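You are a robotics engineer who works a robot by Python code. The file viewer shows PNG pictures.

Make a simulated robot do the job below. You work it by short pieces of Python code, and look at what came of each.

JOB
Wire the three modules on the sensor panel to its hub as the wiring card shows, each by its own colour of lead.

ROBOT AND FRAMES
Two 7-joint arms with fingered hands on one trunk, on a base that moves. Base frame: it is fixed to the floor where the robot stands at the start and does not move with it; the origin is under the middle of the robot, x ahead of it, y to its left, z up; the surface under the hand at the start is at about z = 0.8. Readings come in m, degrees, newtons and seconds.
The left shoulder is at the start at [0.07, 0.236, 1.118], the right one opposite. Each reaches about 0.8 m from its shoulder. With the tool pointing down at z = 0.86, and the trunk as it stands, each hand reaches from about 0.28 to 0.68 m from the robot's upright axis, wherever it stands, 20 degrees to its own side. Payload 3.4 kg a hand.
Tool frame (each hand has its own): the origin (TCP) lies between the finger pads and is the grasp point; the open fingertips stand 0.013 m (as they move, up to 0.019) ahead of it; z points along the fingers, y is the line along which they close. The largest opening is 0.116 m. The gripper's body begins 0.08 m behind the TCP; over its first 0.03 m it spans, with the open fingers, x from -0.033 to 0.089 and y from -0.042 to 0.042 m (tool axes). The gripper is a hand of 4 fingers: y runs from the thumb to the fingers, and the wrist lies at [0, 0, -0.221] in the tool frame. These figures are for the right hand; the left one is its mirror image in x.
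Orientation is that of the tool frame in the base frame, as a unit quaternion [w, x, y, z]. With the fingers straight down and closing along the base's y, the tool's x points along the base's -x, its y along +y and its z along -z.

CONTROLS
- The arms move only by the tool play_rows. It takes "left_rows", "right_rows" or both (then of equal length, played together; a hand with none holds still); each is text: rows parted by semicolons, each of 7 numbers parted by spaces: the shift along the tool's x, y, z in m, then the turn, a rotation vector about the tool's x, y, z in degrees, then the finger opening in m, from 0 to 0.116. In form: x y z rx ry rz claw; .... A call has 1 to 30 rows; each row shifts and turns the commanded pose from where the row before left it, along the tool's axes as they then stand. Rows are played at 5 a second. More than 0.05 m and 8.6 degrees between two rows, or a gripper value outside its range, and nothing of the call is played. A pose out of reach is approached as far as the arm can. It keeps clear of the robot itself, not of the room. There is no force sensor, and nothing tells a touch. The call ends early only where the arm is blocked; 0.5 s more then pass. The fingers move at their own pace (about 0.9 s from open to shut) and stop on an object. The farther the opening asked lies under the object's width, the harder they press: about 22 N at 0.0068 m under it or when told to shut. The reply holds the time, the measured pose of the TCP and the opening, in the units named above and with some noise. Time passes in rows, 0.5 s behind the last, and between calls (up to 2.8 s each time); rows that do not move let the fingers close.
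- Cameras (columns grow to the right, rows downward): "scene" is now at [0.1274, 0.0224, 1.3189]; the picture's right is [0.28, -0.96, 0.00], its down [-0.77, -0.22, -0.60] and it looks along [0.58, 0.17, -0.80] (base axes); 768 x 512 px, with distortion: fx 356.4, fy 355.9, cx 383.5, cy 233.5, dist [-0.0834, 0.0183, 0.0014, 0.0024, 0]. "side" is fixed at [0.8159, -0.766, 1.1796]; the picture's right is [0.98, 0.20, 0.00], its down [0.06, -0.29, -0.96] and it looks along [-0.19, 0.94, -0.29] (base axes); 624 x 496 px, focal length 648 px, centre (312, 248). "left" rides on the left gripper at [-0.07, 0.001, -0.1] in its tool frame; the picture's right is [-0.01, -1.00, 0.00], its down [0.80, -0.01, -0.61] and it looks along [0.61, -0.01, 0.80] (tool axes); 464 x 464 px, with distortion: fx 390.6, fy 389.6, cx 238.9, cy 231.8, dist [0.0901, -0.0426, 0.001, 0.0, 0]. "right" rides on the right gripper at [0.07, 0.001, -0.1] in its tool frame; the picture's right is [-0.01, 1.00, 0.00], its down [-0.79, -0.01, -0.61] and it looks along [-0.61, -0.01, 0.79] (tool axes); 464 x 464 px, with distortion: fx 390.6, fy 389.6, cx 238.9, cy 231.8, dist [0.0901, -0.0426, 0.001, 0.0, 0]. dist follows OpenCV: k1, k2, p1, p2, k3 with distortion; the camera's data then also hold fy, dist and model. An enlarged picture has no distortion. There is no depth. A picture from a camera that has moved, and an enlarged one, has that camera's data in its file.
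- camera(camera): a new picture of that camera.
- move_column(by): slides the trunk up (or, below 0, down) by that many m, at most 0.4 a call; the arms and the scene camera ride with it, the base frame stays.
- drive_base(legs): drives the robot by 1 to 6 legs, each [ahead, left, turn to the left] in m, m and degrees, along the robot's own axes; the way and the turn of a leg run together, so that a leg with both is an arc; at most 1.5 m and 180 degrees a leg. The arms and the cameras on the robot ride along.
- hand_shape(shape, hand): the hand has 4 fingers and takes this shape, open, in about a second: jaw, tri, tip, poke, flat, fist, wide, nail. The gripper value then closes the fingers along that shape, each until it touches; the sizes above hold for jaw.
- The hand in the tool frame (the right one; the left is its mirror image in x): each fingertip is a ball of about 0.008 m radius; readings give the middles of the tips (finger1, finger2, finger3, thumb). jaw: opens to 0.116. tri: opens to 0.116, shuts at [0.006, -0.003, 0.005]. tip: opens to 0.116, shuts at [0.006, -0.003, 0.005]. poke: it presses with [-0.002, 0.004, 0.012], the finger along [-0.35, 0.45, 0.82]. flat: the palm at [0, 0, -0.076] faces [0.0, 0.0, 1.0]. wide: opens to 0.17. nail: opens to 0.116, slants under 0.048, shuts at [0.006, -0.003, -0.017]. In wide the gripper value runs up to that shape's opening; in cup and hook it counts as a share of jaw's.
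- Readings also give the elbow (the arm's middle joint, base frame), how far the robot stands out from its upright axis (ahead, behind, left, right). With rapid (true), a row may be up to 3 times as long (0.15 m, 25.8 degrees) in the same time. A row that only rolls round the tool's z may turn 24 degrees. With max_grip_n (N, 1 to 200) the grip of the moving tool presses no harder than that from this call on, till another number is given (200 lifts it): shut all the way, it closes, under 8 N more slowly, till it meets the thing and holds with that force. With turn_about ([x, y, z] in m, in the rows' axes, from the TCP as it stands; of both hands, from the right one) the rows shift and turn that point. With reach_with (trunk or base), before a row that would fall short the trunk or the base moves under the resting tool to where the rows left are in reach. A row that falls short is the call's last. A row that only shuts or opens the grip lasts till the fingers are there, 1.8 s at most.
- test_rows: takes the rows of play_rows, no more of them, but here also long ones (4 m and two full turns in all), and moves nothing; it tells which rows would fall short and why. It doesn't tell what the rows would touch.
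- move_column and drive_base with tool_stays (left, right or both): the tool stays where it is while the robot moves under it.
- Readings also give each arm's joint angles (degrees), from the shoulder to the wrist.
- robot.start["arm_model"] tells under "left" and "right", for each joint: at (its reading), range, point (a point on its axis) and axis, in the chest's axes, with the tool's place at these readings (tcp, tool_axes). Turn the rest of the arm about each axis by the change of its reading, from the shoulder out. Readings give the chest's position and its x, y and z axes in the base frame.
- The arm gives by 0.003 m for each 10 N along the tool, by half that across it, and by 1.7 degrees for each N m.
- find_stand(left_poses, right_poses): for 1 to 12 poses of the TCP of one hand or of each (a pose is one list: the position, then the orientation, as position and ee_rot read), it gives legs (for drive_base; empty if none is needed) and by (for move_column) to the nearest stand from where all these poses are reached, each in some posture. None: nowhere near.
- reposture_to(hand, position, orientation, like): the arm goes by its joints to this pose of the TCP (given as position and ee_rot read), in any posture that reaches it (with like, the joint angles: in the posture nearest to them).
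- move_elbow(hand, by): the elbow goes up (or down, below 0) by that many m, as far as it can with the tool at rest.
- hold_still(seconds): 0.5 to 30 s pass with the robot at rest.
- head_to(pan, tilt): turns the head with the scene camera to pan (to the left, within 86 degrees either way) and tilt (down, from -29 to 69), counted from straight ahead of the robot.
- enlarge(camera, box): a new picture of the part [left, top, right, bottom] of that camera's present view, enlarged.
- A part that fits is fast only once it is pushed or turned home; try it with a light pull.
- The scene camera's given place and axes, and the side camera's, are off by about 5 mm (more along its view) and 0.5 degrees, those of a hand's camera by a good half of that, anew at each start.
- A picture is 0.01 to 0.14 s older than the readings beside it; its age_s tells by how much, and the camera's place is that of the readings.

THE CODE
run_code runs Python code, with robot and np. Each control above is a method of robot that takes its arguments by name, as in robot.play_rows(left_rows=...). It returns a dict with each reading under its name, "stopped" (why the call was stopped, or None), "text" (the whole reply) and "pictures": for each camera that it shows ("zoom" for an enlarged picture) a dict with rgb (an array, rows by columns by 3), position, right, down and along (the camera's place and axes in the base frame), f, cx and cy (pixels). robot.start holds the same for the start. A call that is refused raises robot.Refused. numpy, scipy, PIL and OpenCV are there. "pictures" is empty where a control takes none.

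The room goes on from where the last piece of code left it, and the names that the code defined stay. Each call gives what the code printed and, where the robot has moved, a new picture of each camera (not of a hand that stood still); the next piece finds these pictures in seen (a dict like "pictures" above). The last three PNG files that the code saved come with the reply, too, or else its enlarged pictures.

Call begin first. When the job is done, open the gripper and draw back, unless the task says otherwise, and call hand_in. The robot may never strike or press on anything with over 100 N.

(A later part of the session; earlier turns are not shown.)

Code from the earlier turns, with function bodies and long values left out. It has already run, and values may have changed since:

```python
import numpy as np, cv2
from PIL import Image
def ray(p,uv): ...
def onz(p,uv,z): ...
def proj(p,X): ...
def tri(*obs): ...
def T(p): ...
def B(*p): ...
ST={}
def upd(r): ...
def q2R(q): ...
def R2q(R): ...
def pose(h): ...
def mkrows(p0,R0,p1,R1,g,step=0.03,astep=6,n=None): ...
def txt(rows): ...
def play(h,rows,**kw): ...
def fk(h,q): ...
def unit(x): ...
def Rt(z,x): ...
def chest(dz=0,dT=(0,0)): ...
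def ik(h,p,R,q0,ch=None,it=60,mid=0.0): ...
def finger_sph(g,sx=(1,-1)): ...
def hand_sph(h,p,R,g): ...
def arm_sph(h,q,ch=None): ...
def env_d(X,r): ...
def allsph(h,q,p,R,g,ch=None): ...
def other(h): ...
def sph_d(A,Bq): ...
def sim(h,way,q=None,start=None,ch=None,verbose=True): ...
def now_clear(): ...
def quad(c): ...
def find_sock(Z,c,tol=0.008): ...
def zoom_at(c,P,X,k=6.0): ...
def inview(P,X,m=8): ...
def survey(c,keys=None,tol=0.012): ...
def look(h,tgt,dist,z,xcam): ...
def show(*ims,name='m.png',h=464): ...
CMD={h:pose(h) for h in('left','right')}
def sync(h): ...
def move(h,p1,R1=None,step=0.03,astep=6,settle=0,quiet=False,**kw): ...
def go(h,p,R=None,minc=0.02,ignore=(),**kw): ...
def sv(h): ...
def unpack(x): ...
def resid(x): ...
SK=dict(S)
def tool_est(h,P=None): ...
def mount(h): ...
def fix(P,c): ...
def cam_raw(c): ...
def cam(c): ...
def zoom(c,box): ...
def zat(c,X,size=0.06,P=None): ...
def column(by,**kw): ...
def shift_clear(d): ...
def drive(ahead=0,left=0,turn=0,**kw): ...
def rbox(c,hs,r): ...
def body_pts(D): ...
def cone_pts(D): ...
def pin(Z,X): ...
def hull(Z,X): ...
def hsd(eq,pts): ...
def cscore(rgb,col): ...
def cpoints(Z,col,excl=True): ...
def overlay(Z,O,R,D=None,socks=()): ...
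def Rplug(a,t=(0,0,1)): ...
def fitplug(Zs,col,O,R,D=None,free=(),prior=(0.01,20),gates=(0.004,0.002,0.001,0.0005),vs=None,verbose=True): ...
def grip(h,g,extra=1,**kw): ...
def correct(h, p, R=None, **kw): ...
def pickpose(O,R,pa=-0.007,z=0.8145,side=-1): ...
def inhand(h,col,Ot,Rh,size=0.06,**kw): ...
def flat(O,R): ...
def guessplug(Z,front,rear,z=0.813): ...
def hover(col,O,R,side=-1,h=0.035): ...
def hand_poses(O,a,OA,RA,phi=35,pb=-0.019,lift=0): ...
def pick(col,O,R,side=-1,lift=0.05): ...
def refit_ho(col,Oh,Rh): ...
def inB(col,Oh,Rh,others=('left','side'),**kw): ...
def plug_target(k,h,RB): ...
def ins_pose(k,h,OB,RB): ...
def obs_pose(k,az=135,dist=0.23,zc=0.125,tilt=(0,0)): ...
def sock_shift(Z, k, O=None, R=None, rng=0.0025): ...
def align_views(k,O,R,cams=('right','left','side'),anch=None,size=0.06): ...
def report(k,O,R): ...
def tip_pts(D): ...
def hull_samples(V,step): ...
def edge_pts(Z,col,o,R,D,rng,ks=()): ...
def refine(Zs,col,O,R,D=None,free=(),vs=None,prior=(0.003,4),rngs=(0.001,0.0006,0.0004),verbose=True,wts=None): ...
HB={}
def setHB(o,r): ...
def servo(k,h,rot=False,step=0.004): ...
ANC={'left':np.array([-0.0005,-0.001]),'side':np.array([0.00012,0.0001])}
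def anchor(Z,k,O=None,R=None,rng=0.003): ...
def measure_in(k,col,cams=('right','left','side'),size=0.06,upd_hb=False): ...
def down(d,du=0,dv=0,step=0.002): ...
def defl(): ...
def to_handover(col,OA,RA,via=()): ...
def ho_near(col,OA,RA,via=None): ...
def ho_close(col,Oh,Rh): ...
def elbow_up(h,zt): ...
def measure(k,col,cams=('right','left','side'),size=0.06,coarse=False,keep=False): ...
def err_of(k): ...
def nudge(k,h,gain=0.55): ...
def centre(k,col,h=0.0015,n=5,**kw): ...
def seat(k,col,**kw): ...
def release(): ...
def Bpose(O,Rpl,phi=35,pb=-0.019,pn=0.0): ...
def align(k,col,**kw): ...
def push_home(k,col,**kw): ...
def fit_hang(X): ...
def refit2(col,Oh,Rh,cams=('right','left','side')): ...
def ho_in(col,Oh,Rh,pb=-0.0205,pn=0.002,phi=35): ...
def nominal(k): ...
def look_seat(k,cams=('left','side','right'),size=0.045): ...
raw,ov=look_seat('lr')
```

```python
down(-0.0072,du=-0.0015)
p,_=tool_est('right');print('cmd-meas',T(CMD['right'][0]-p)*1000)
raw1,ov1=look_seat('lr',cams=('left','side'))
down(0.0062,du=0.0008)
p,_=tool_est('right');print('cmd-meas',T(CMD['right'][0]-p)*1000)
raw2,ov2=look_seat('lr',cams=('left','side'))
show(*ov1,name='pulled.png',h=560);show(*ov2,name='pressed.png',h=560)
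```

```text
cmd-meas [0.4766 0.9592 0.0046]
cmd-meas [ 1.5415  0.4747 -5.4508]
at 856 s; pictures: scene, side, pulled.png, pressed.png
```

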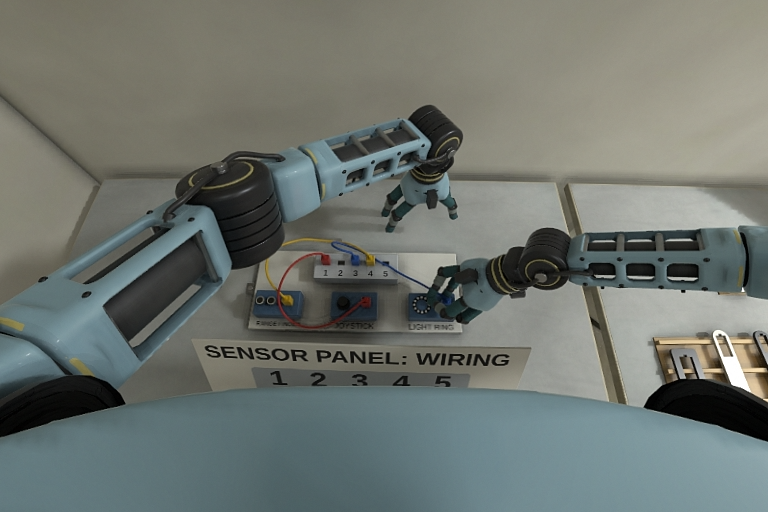

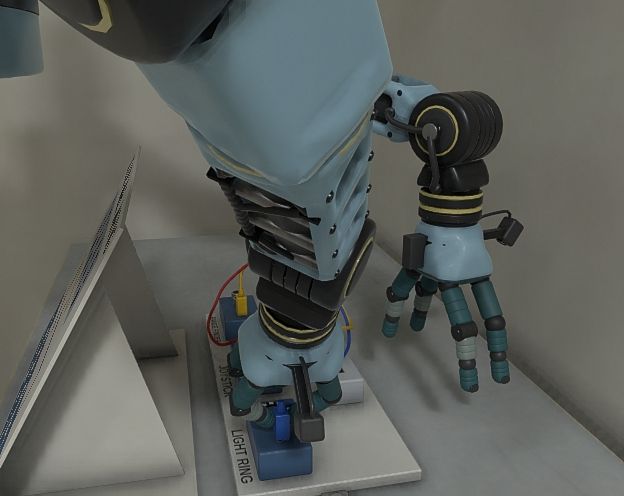

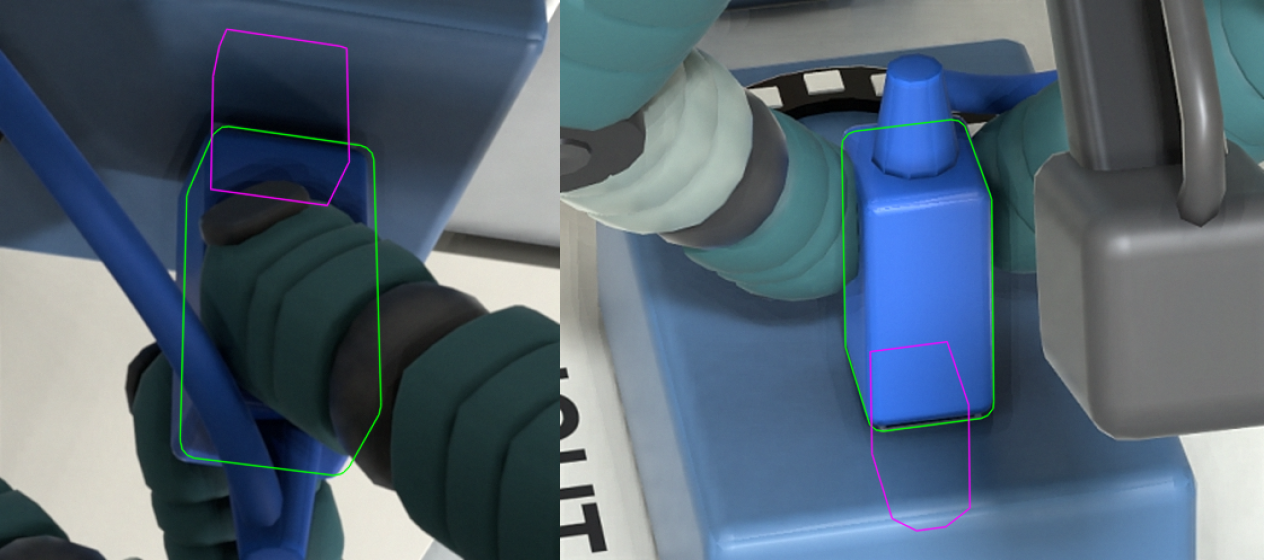

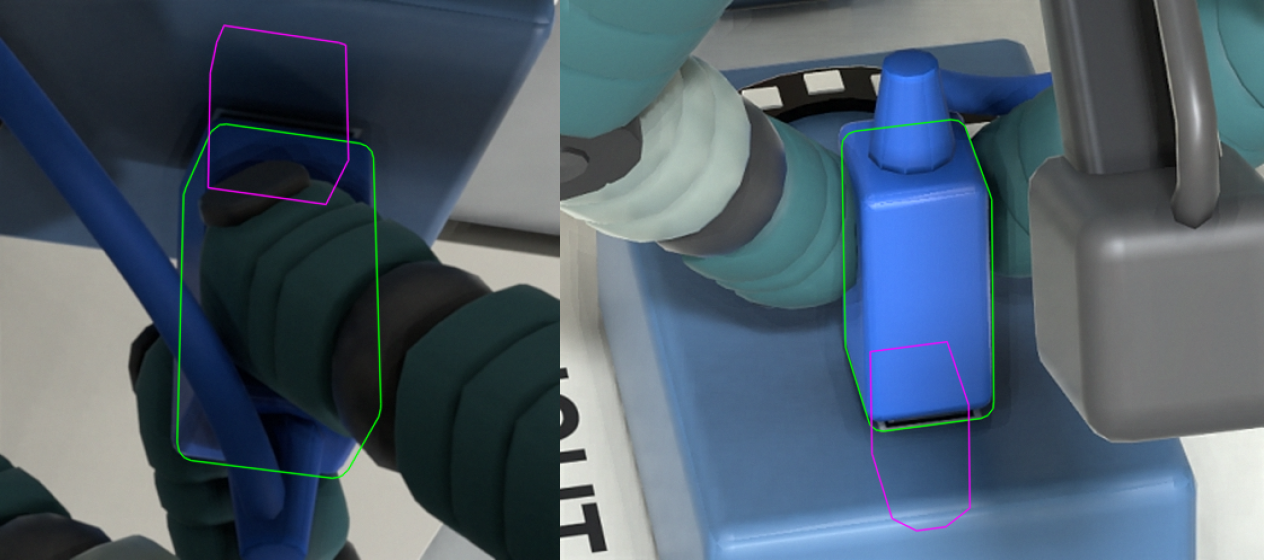

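```python
down(0.0003,du=0.0013,dv=0.0005)
p,_=tool_est('right');print('cmd-meas',T(CMD['right'][0]-p)*1000)
raw2,ov2=look_seat('lr',cams=('left','side'))
show(*ov2,name='pressed.png',h=560);show(*raw2,name='raw.png',h=560)
```

```text
cmd-meas [ 1.1148  1.4738 -5.4209]
at 857 s; pictures: scene, side, pressed.png, raw.png
```

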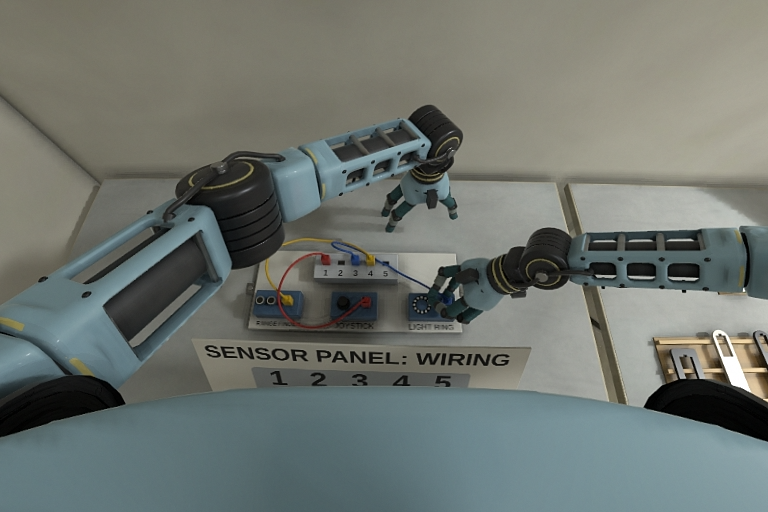

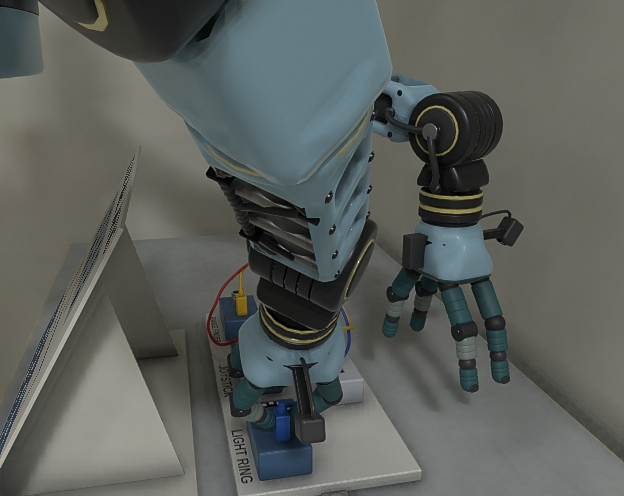

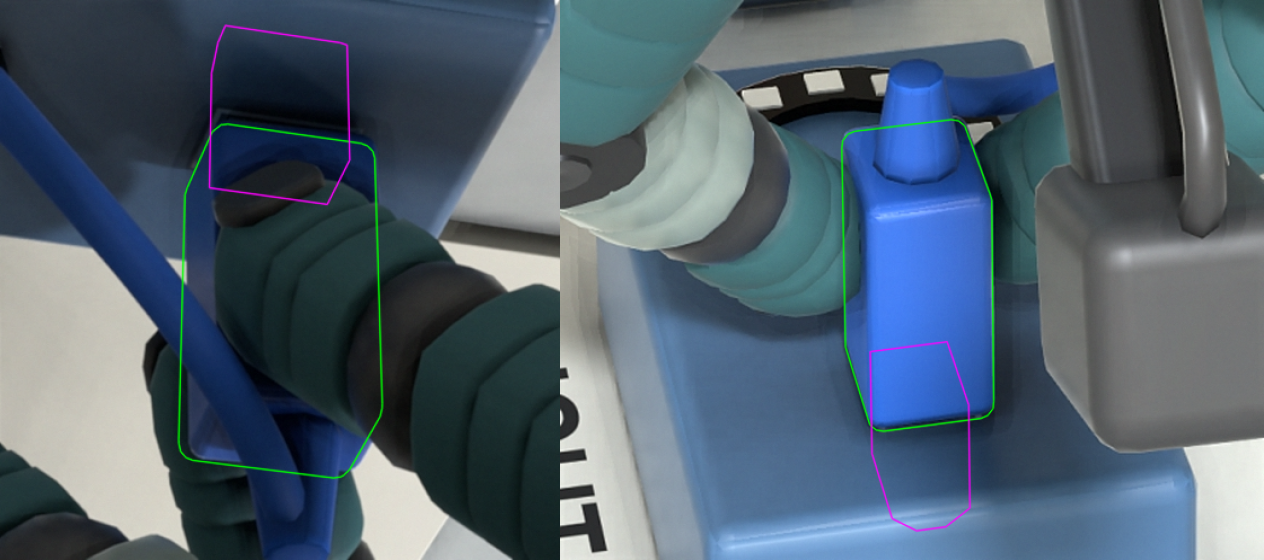

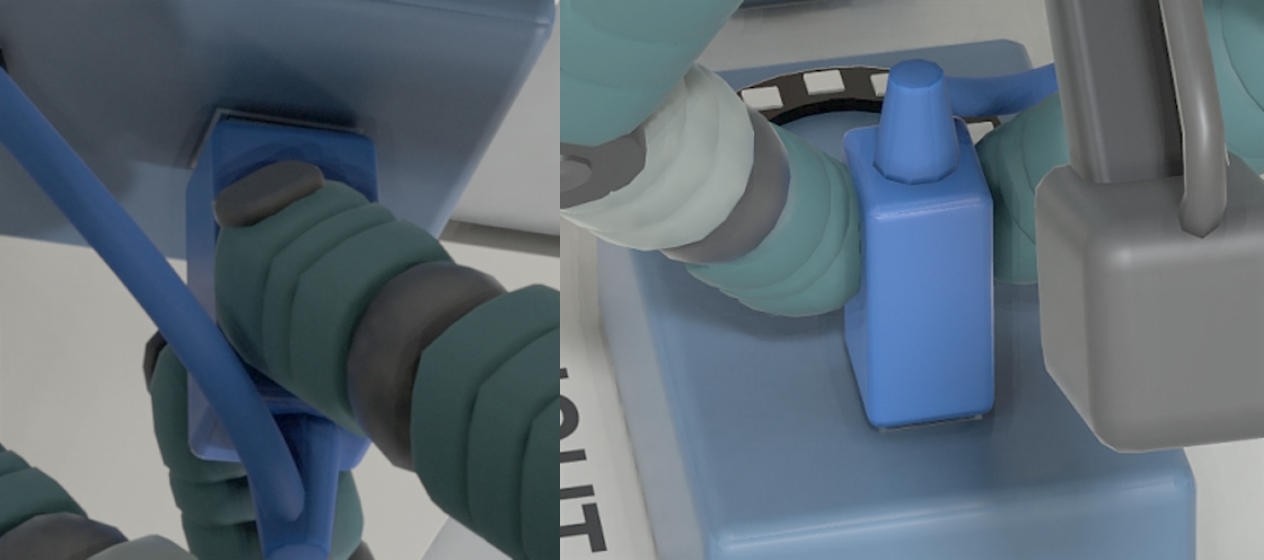

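```python
ims=[]
def snap():
    p,_=tool_est('right');print('cmd-meas',(T(CMD['right'][0]-p)*1000).round(1),'tool',(T(p)*1000).round(1),'w',ST['right_gripper_width'])
    raw,ov=look_seat('lr',cams=('left','side'));ims.append((raw,ov))
snap()
down(-0.003,dv=-0.0005);snap()
down(0.0045,du=0.0003);snap()
def crop(x):
    h,w=x.shape[:2];return x[:,w//2-h//3:w//2+h//3]
show(*[crop(o[1][1]) for o in ims],name='s.png',h=600);show(*[crop(o[1][0]) for o in ims],name='l.png',h=600)
```

```text
cmd-meas [ 1.1  1.5 -5.4] tool [510.3 516.5 874.7] w 0.0108
cmd-meas [ 1.2  1.  -2.7] tool [510.3 516.5 875. ] w 0.0108
cmd-meas [ 2.1  0.5 -5.3] tool [509.7 517.  873.1] w 0.0108
at 859 s; pictures: scene, side, s.png, l.png
```

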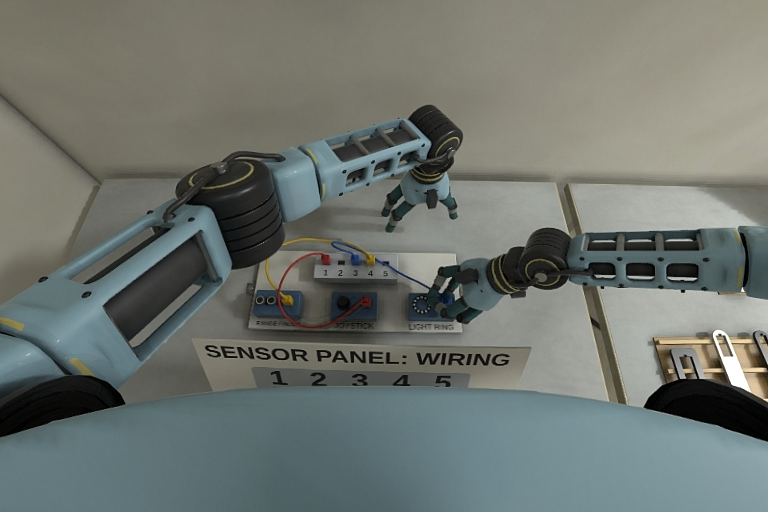

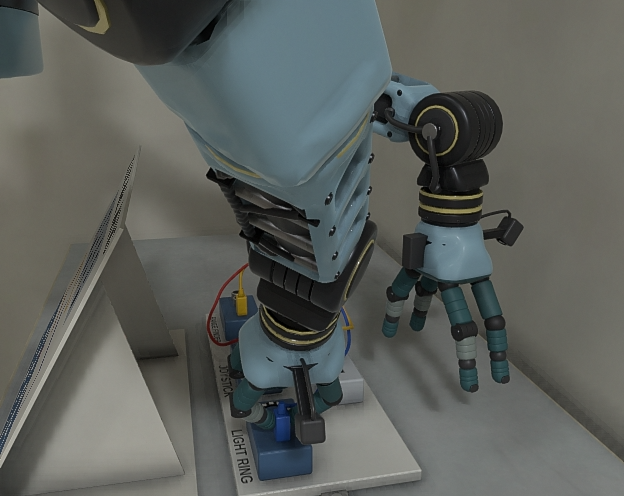

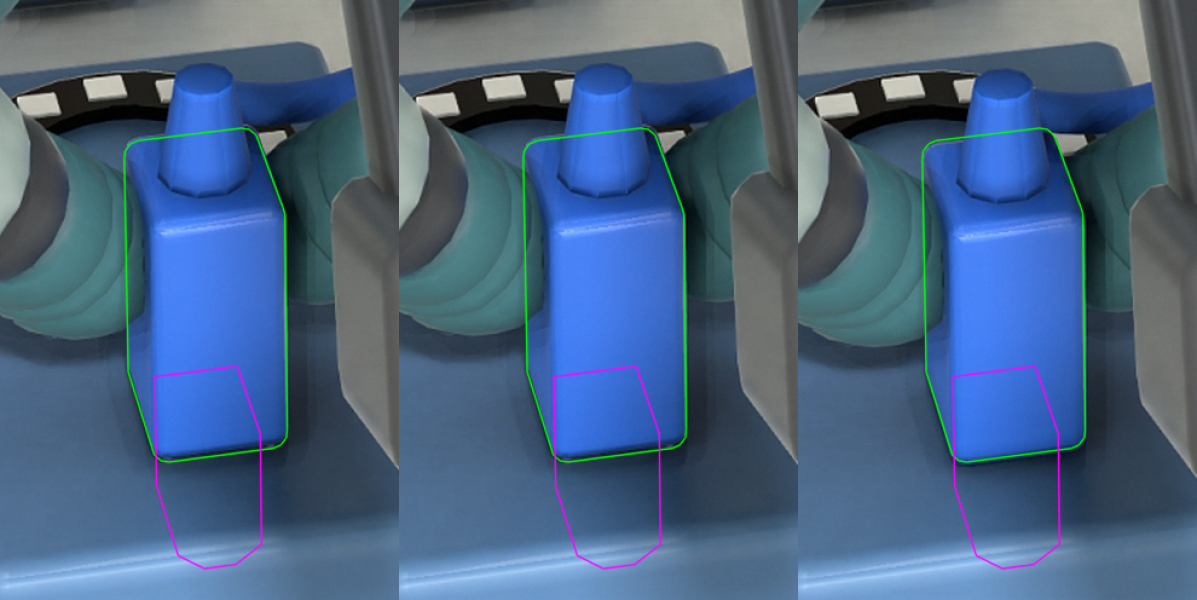

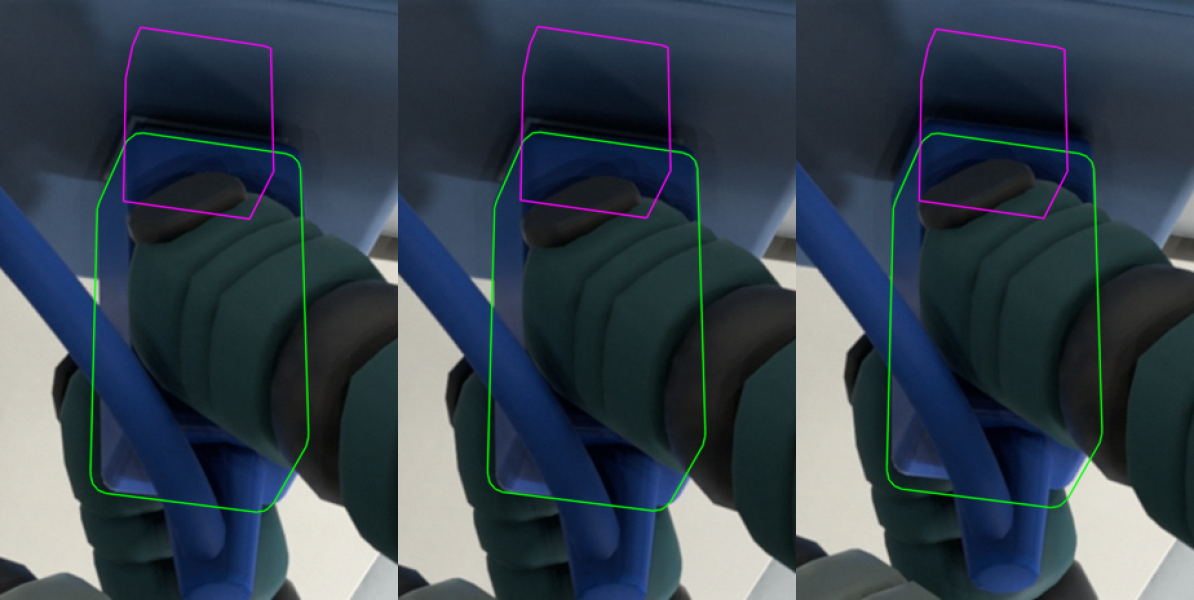

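```python
ims=[]
down(0.0007);snap()
down(-0.0035,du=-0.0010);grip('right',0.04,extra=2);snap()
pc,Rc=CMD['right'];move('right',pc-Rc[:,2]*0.03,step=0.008);snap()
show(*[crop(o[1][1]) for o in ims],name='s.png',h=600);show(*[crop(o[0][0]) for o in ims],name='l.png',h=600)
```

```text
cmd-meas [ 2.1  0.4 -5.8] tool [509.7 517.  872.9] w 0.0109
right width 0.0408 [[0.0196, 0.0275, 0.0041], [-0.0197, 0.0283, 0.0041], [-0.0189, -0.0281, 0.0037], [0.0185, -0.027, 0.0036]]
cmd-meas [ 1.1  0.2 -1.1] tool [509.6 517.3 871.7] w 0.0408
right at [0.5267 0.5179 0.8956] err mm [-1.1 -0.   0.3] deg [ 0.   -0.1   0.01] q [  70   63 -116  120  -97   29   49] el [0.88 0.4  1.25]
cmd-meas [ 1.1 -0.  -0.6] tool [526.6 518.  895.9] w 0.0407
at 864 s; pictures: scene, right, side, s.png, l.png
```

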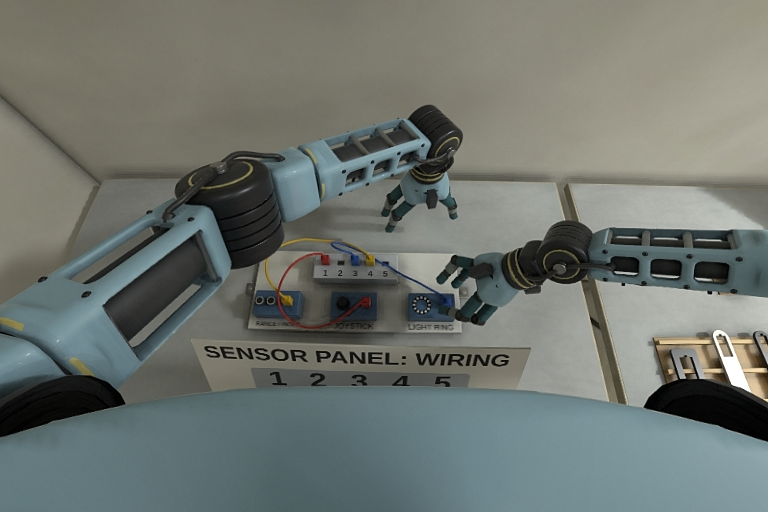

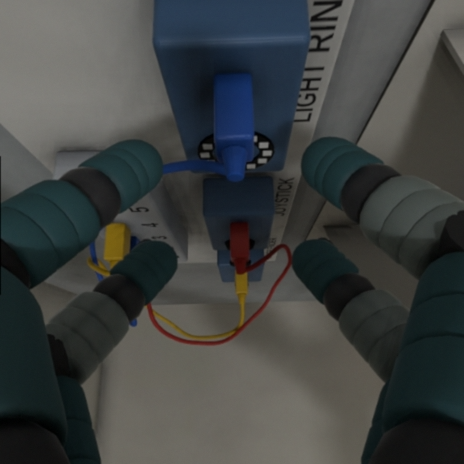

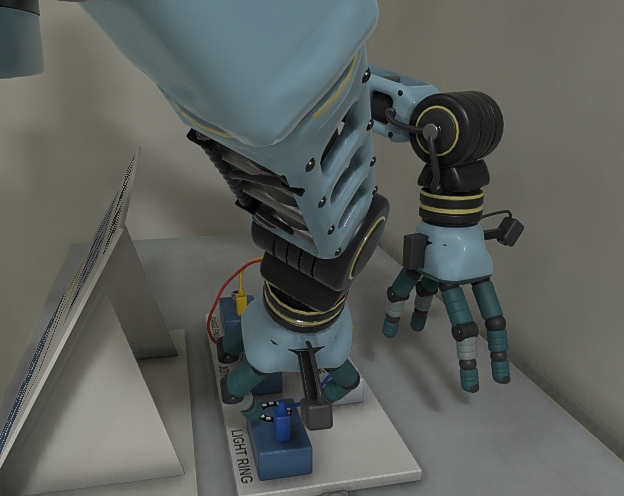

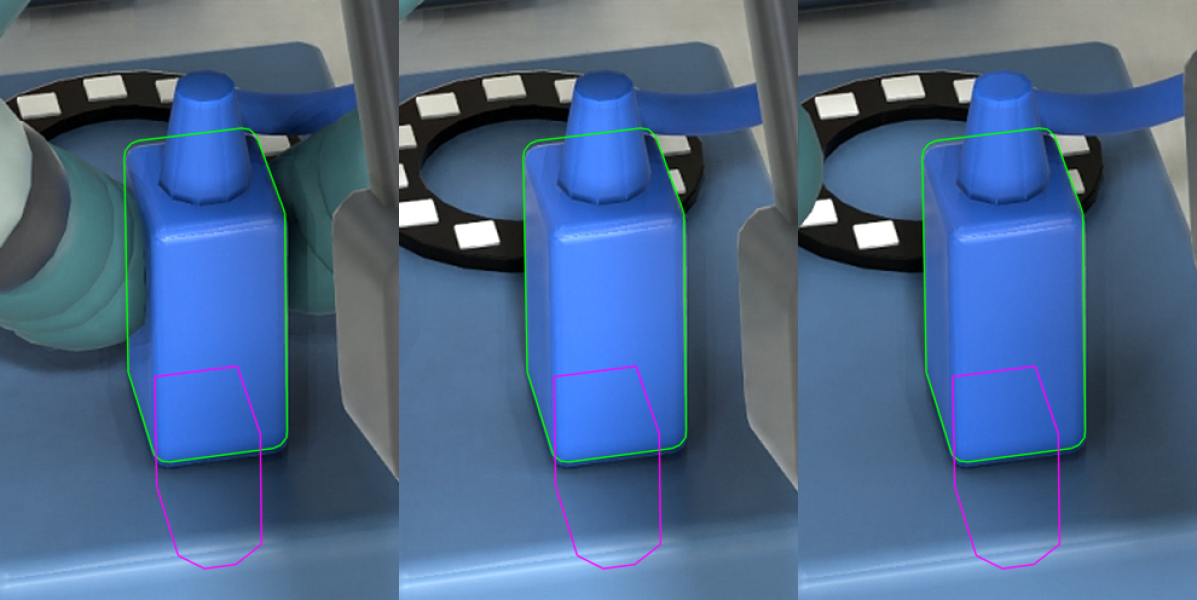

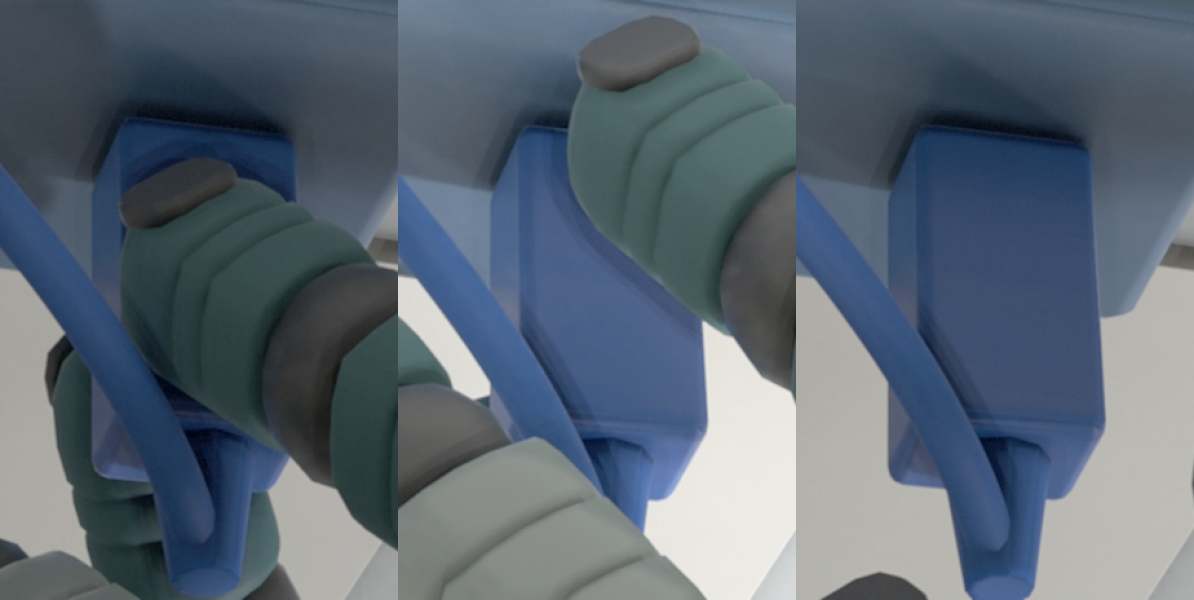

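```python
pc,Rc=CMD['right'];go('right',pc-Rc[:,2]*0.08,step=0.015)
go('right',B(0.66,0.58,1.10))
PL={'h1':'red','h3':'blue','h4':'yellow','rf':'yellow','js':'red','lr':'blue'}
def foot(c,k,size=0.05,P=None):
    Z=zat(c,SK[k]+[0,0,0.01],size,P);r=Rplug([0,0,-1],[0,1,0]);x=overlay(Z,SK[k],r);g=(255*(Z['rgb']/255.)**0.7).astype(np.uint8)
    h,w=g.shape[:2];s=slice(w//2-int(h*0.4),w//2+int(h*0.4));return g[:,s],x[:,s]
F=[foot('side',k) for k in PL]
show(*[f[0] for f in F[:3]],name='a.png',h=600);show(*[f[0] for f in F[3:]],name='b.png',h=600)
```

```text
right at [0.5731 0.5183 0.9607] err mm [-0.  -0.8 -0.5] deg [ 0.   -0.1   0.01] q [  76   79 -112  128  -85   40   37] el [0.91 0.35 1.28]
right at [0.6591 0.5797 1.0979] err mm [-0.9 -0.3 -2.1] deg [ 0.   -0.1   0.01] q [ 89  89 -95 120 -62  69  24] el [0.92 0.31 1.31]
at 868 s; pictures: scene, right, side, a.png, b.png
```

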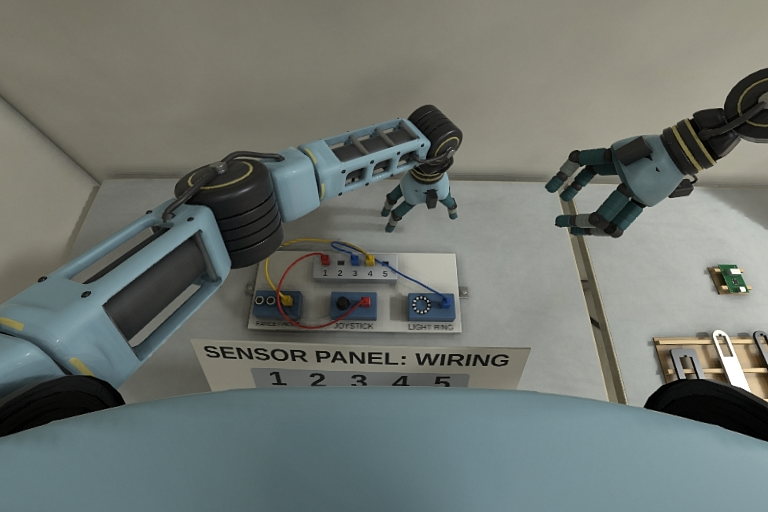

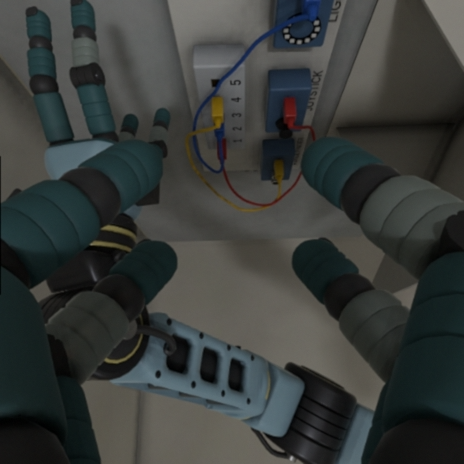

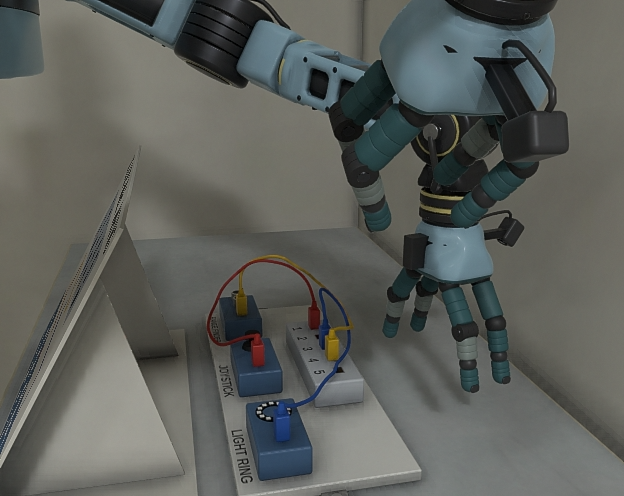

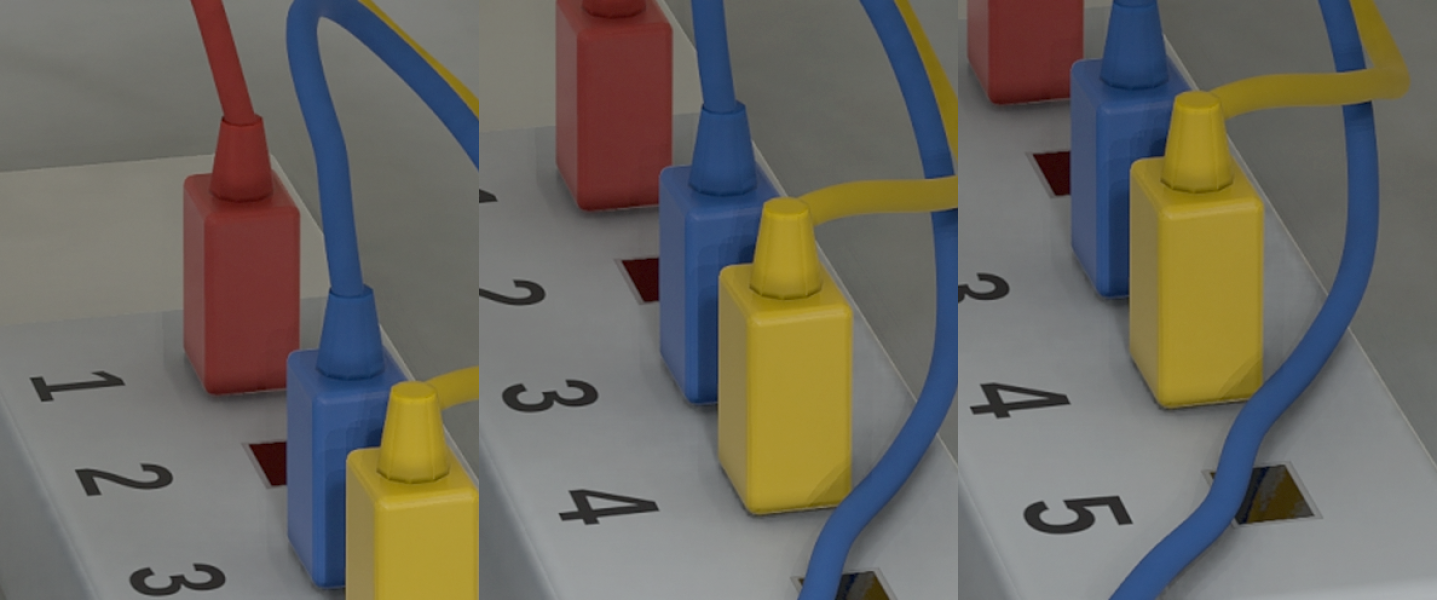

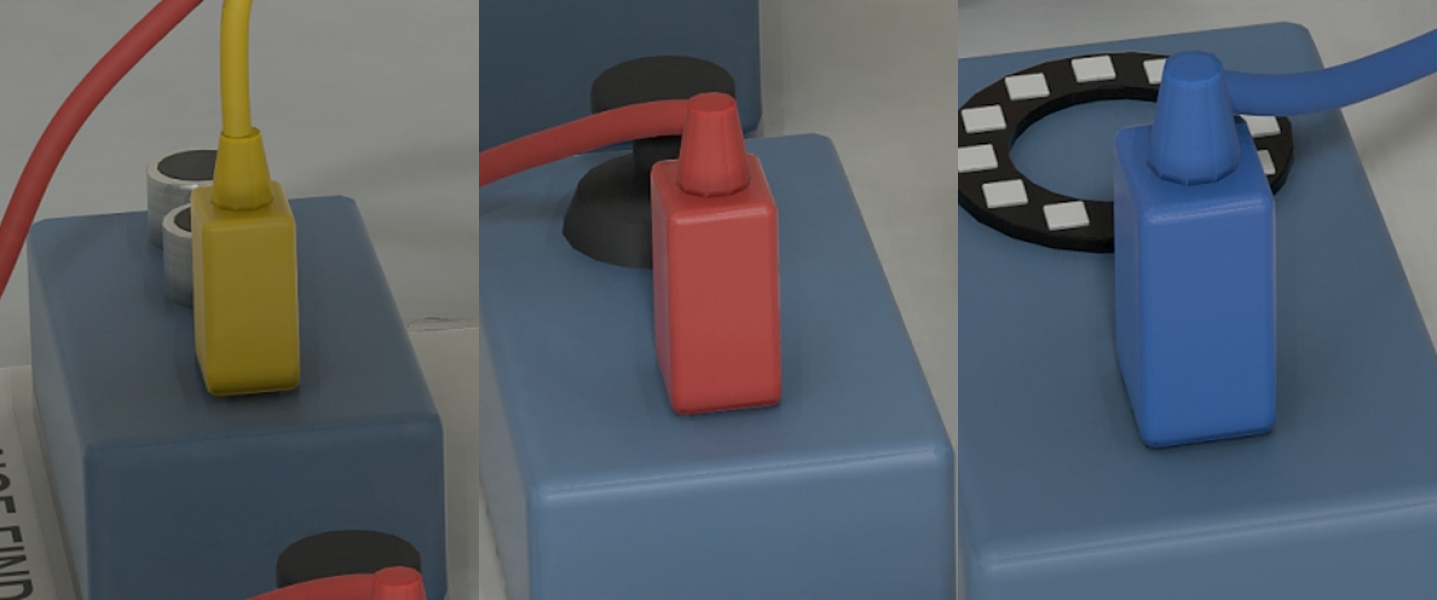

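```python
w3=obs_pose('h3',az=96,dist=0.21,zc=0.135);print(T(w3[0]))
go('left',CMD['left'][0]+[0,0,0.10])
sim('left',[(w3[0]+[0,0,0.11],w3[1]),w3])
go('left',w3[0]+[0,0,0.11],w3[1]);go('left',*w3,settle=2)
P=cam('left')
F=[foot('left',k,0.04,P) for k in ('h1','h3','h4')]
show(*[f[0][::-1,::-1] for f in F],name='a.png',h=640)
show(zat('left',SK['h3']+B(-0.015,0,0.01),0.14)['rgb'][::-1,::-1],name='b.png',h=800)
```

```text
[0.3358 0.7396 0.8775]
left at [0.4806 0.6915 0.9928] err mm [-0.1  1.9  0.2] deg [-0.12 -0.1   0.14] q [  70   -5  -80   59 -112   89  -14] el [0.22 0.52 1.23]
sim left err 0.0000 q [  62.    9.  -83.   52. -114.   75.  -41.] {'back': 0.024, 'lwall': 0.441, 'card': 0.099, 'table': 0.065, 'panel': 0.077, 'other': 0.144}
left at [0.3371 0.74   0.9864] err mm [ 1.3  0.4 -1.1] deg [-0.11  0.02 -0.02] q [  71   16  -79   68 -109   88  -34] el [0.12 0.52 1.23]
left at [0.3362 0.7395 0.8782] err mm [ 0.4 -0.1  0.7] deg [-0.11  0.02 -0.02] q [  62    9  -84   52 -113   75  -40] el [0.15 0.51 1.19]
at 873 s; pictures: scene, left, side, a.png, b.png
```

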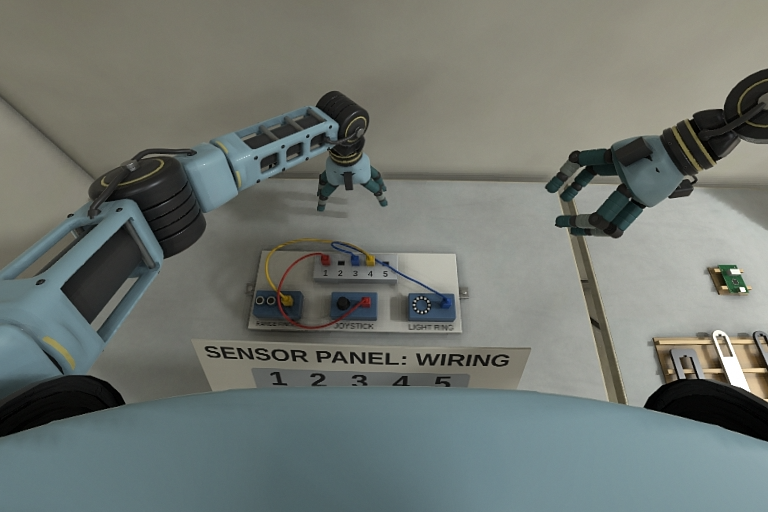

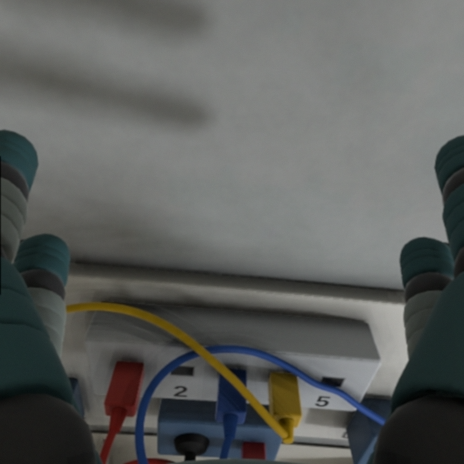

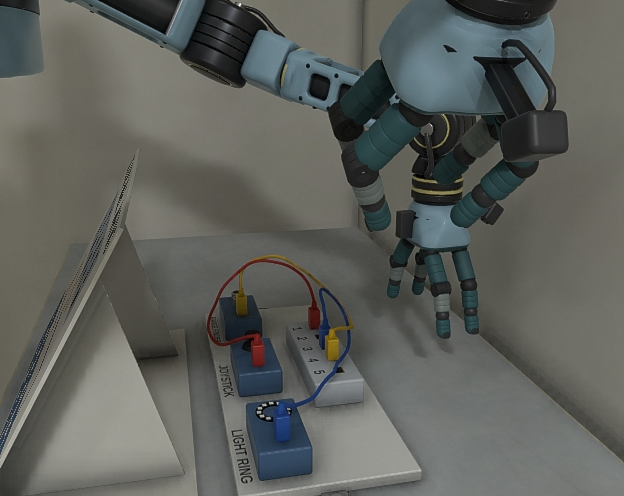

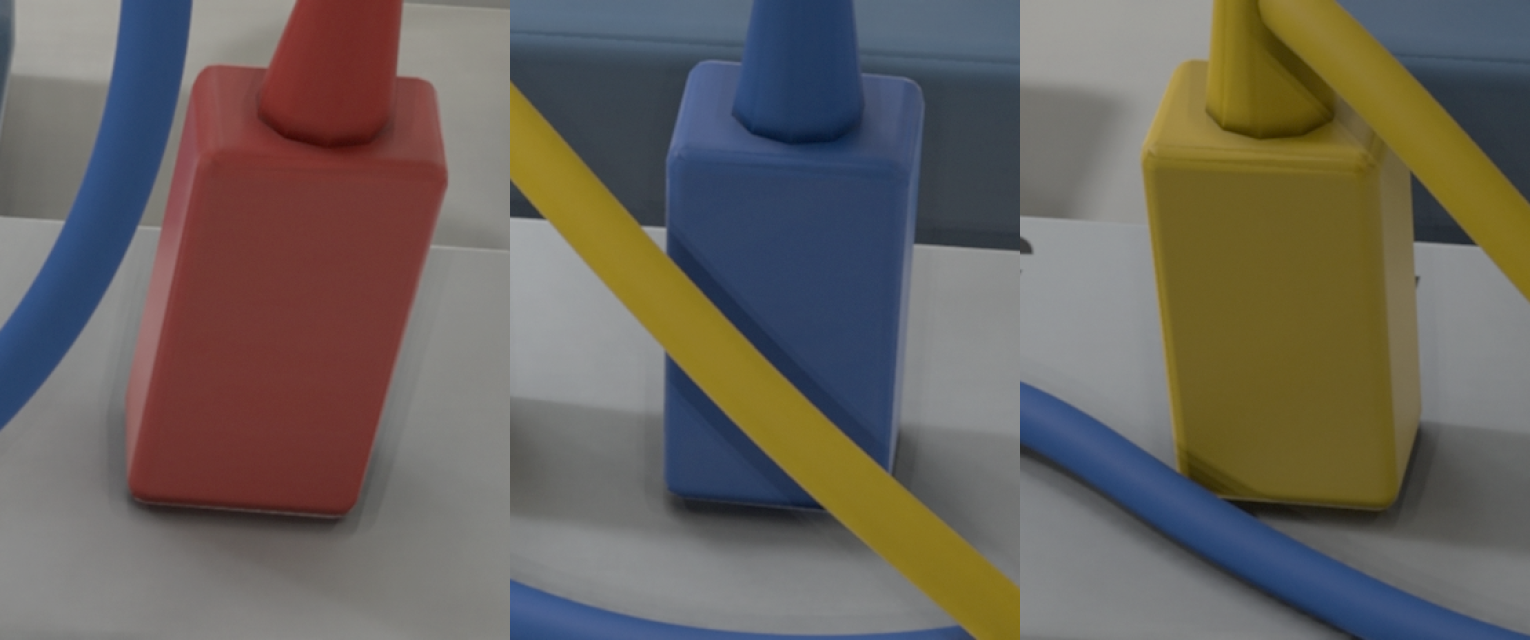

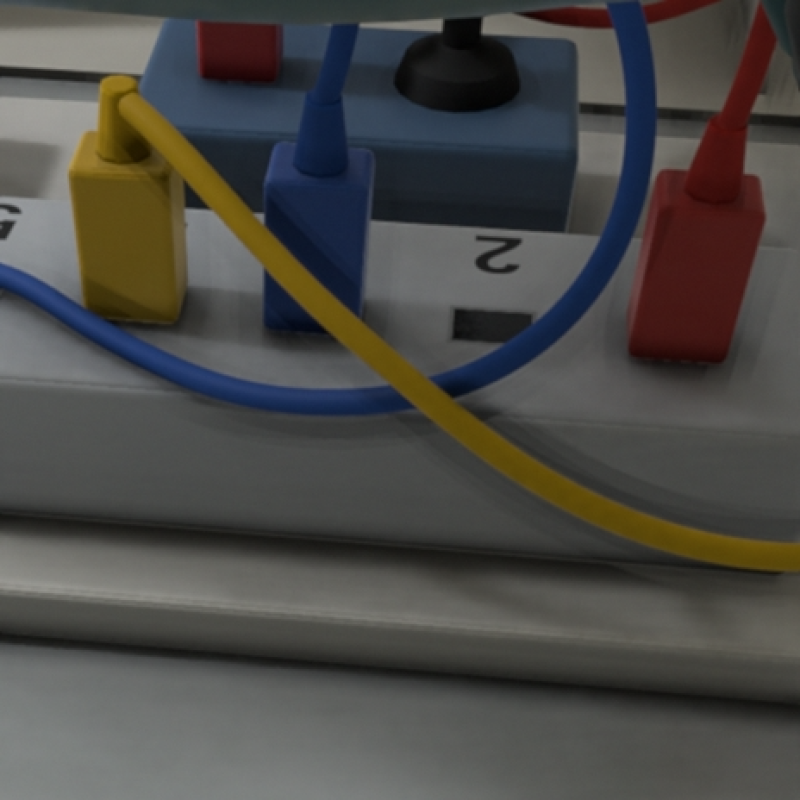

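```python
go('left',w3[0]+B(0,-0.015,0.12));go('left',B(0.16,0.68,1.13))
S0=robot.start['pictures']['scene']['rgb']
Image.fromarray(cv2.resize(S0,None,fx=2,fy=2,interpolation=cv2.INTER_CUBIC)).save('start.png')
show(zat('scene',B(0.36,0.56,0.85),0.30),name='b.png',h=800)
import os;print(sorted(os.listdir('.')))
```

```text
left at [0.3364 0.7256 0.9996] err mm [0.6 1.  2.1] deg [ 0.    0.   -0.02] q [  71   19  -78   75 -109   90  -30] el [0.11 0.52 1.23]
left at [0.1594 0.6804 1.1299] err mm [-0.6  0.4 -0.1] deg [-0.13 -0.09 -0.02] q [ 78  53 -68 100 -95 104 -39] el [-0.03  0.45  1.28]
['.link', '.mark', '.new', '.shown', 'a.png', 'b.png', 'ih1.png', 'l.png', 'm.png', 'm1.png', 'm2.png', 'm3.png', 'now.json', 'pics', 'pressed.png', 'printed.txt', 'pulled.png', 'raw.png', 's.png', 'shape_nail.png', 'shape_tip.png', 'shape_tri.png', 'start.png', 'views.pkl', 'z.png', 'z2.png', 'z3.png']
at 877 s; pictures: scene, left, side, start.png, b.png
```

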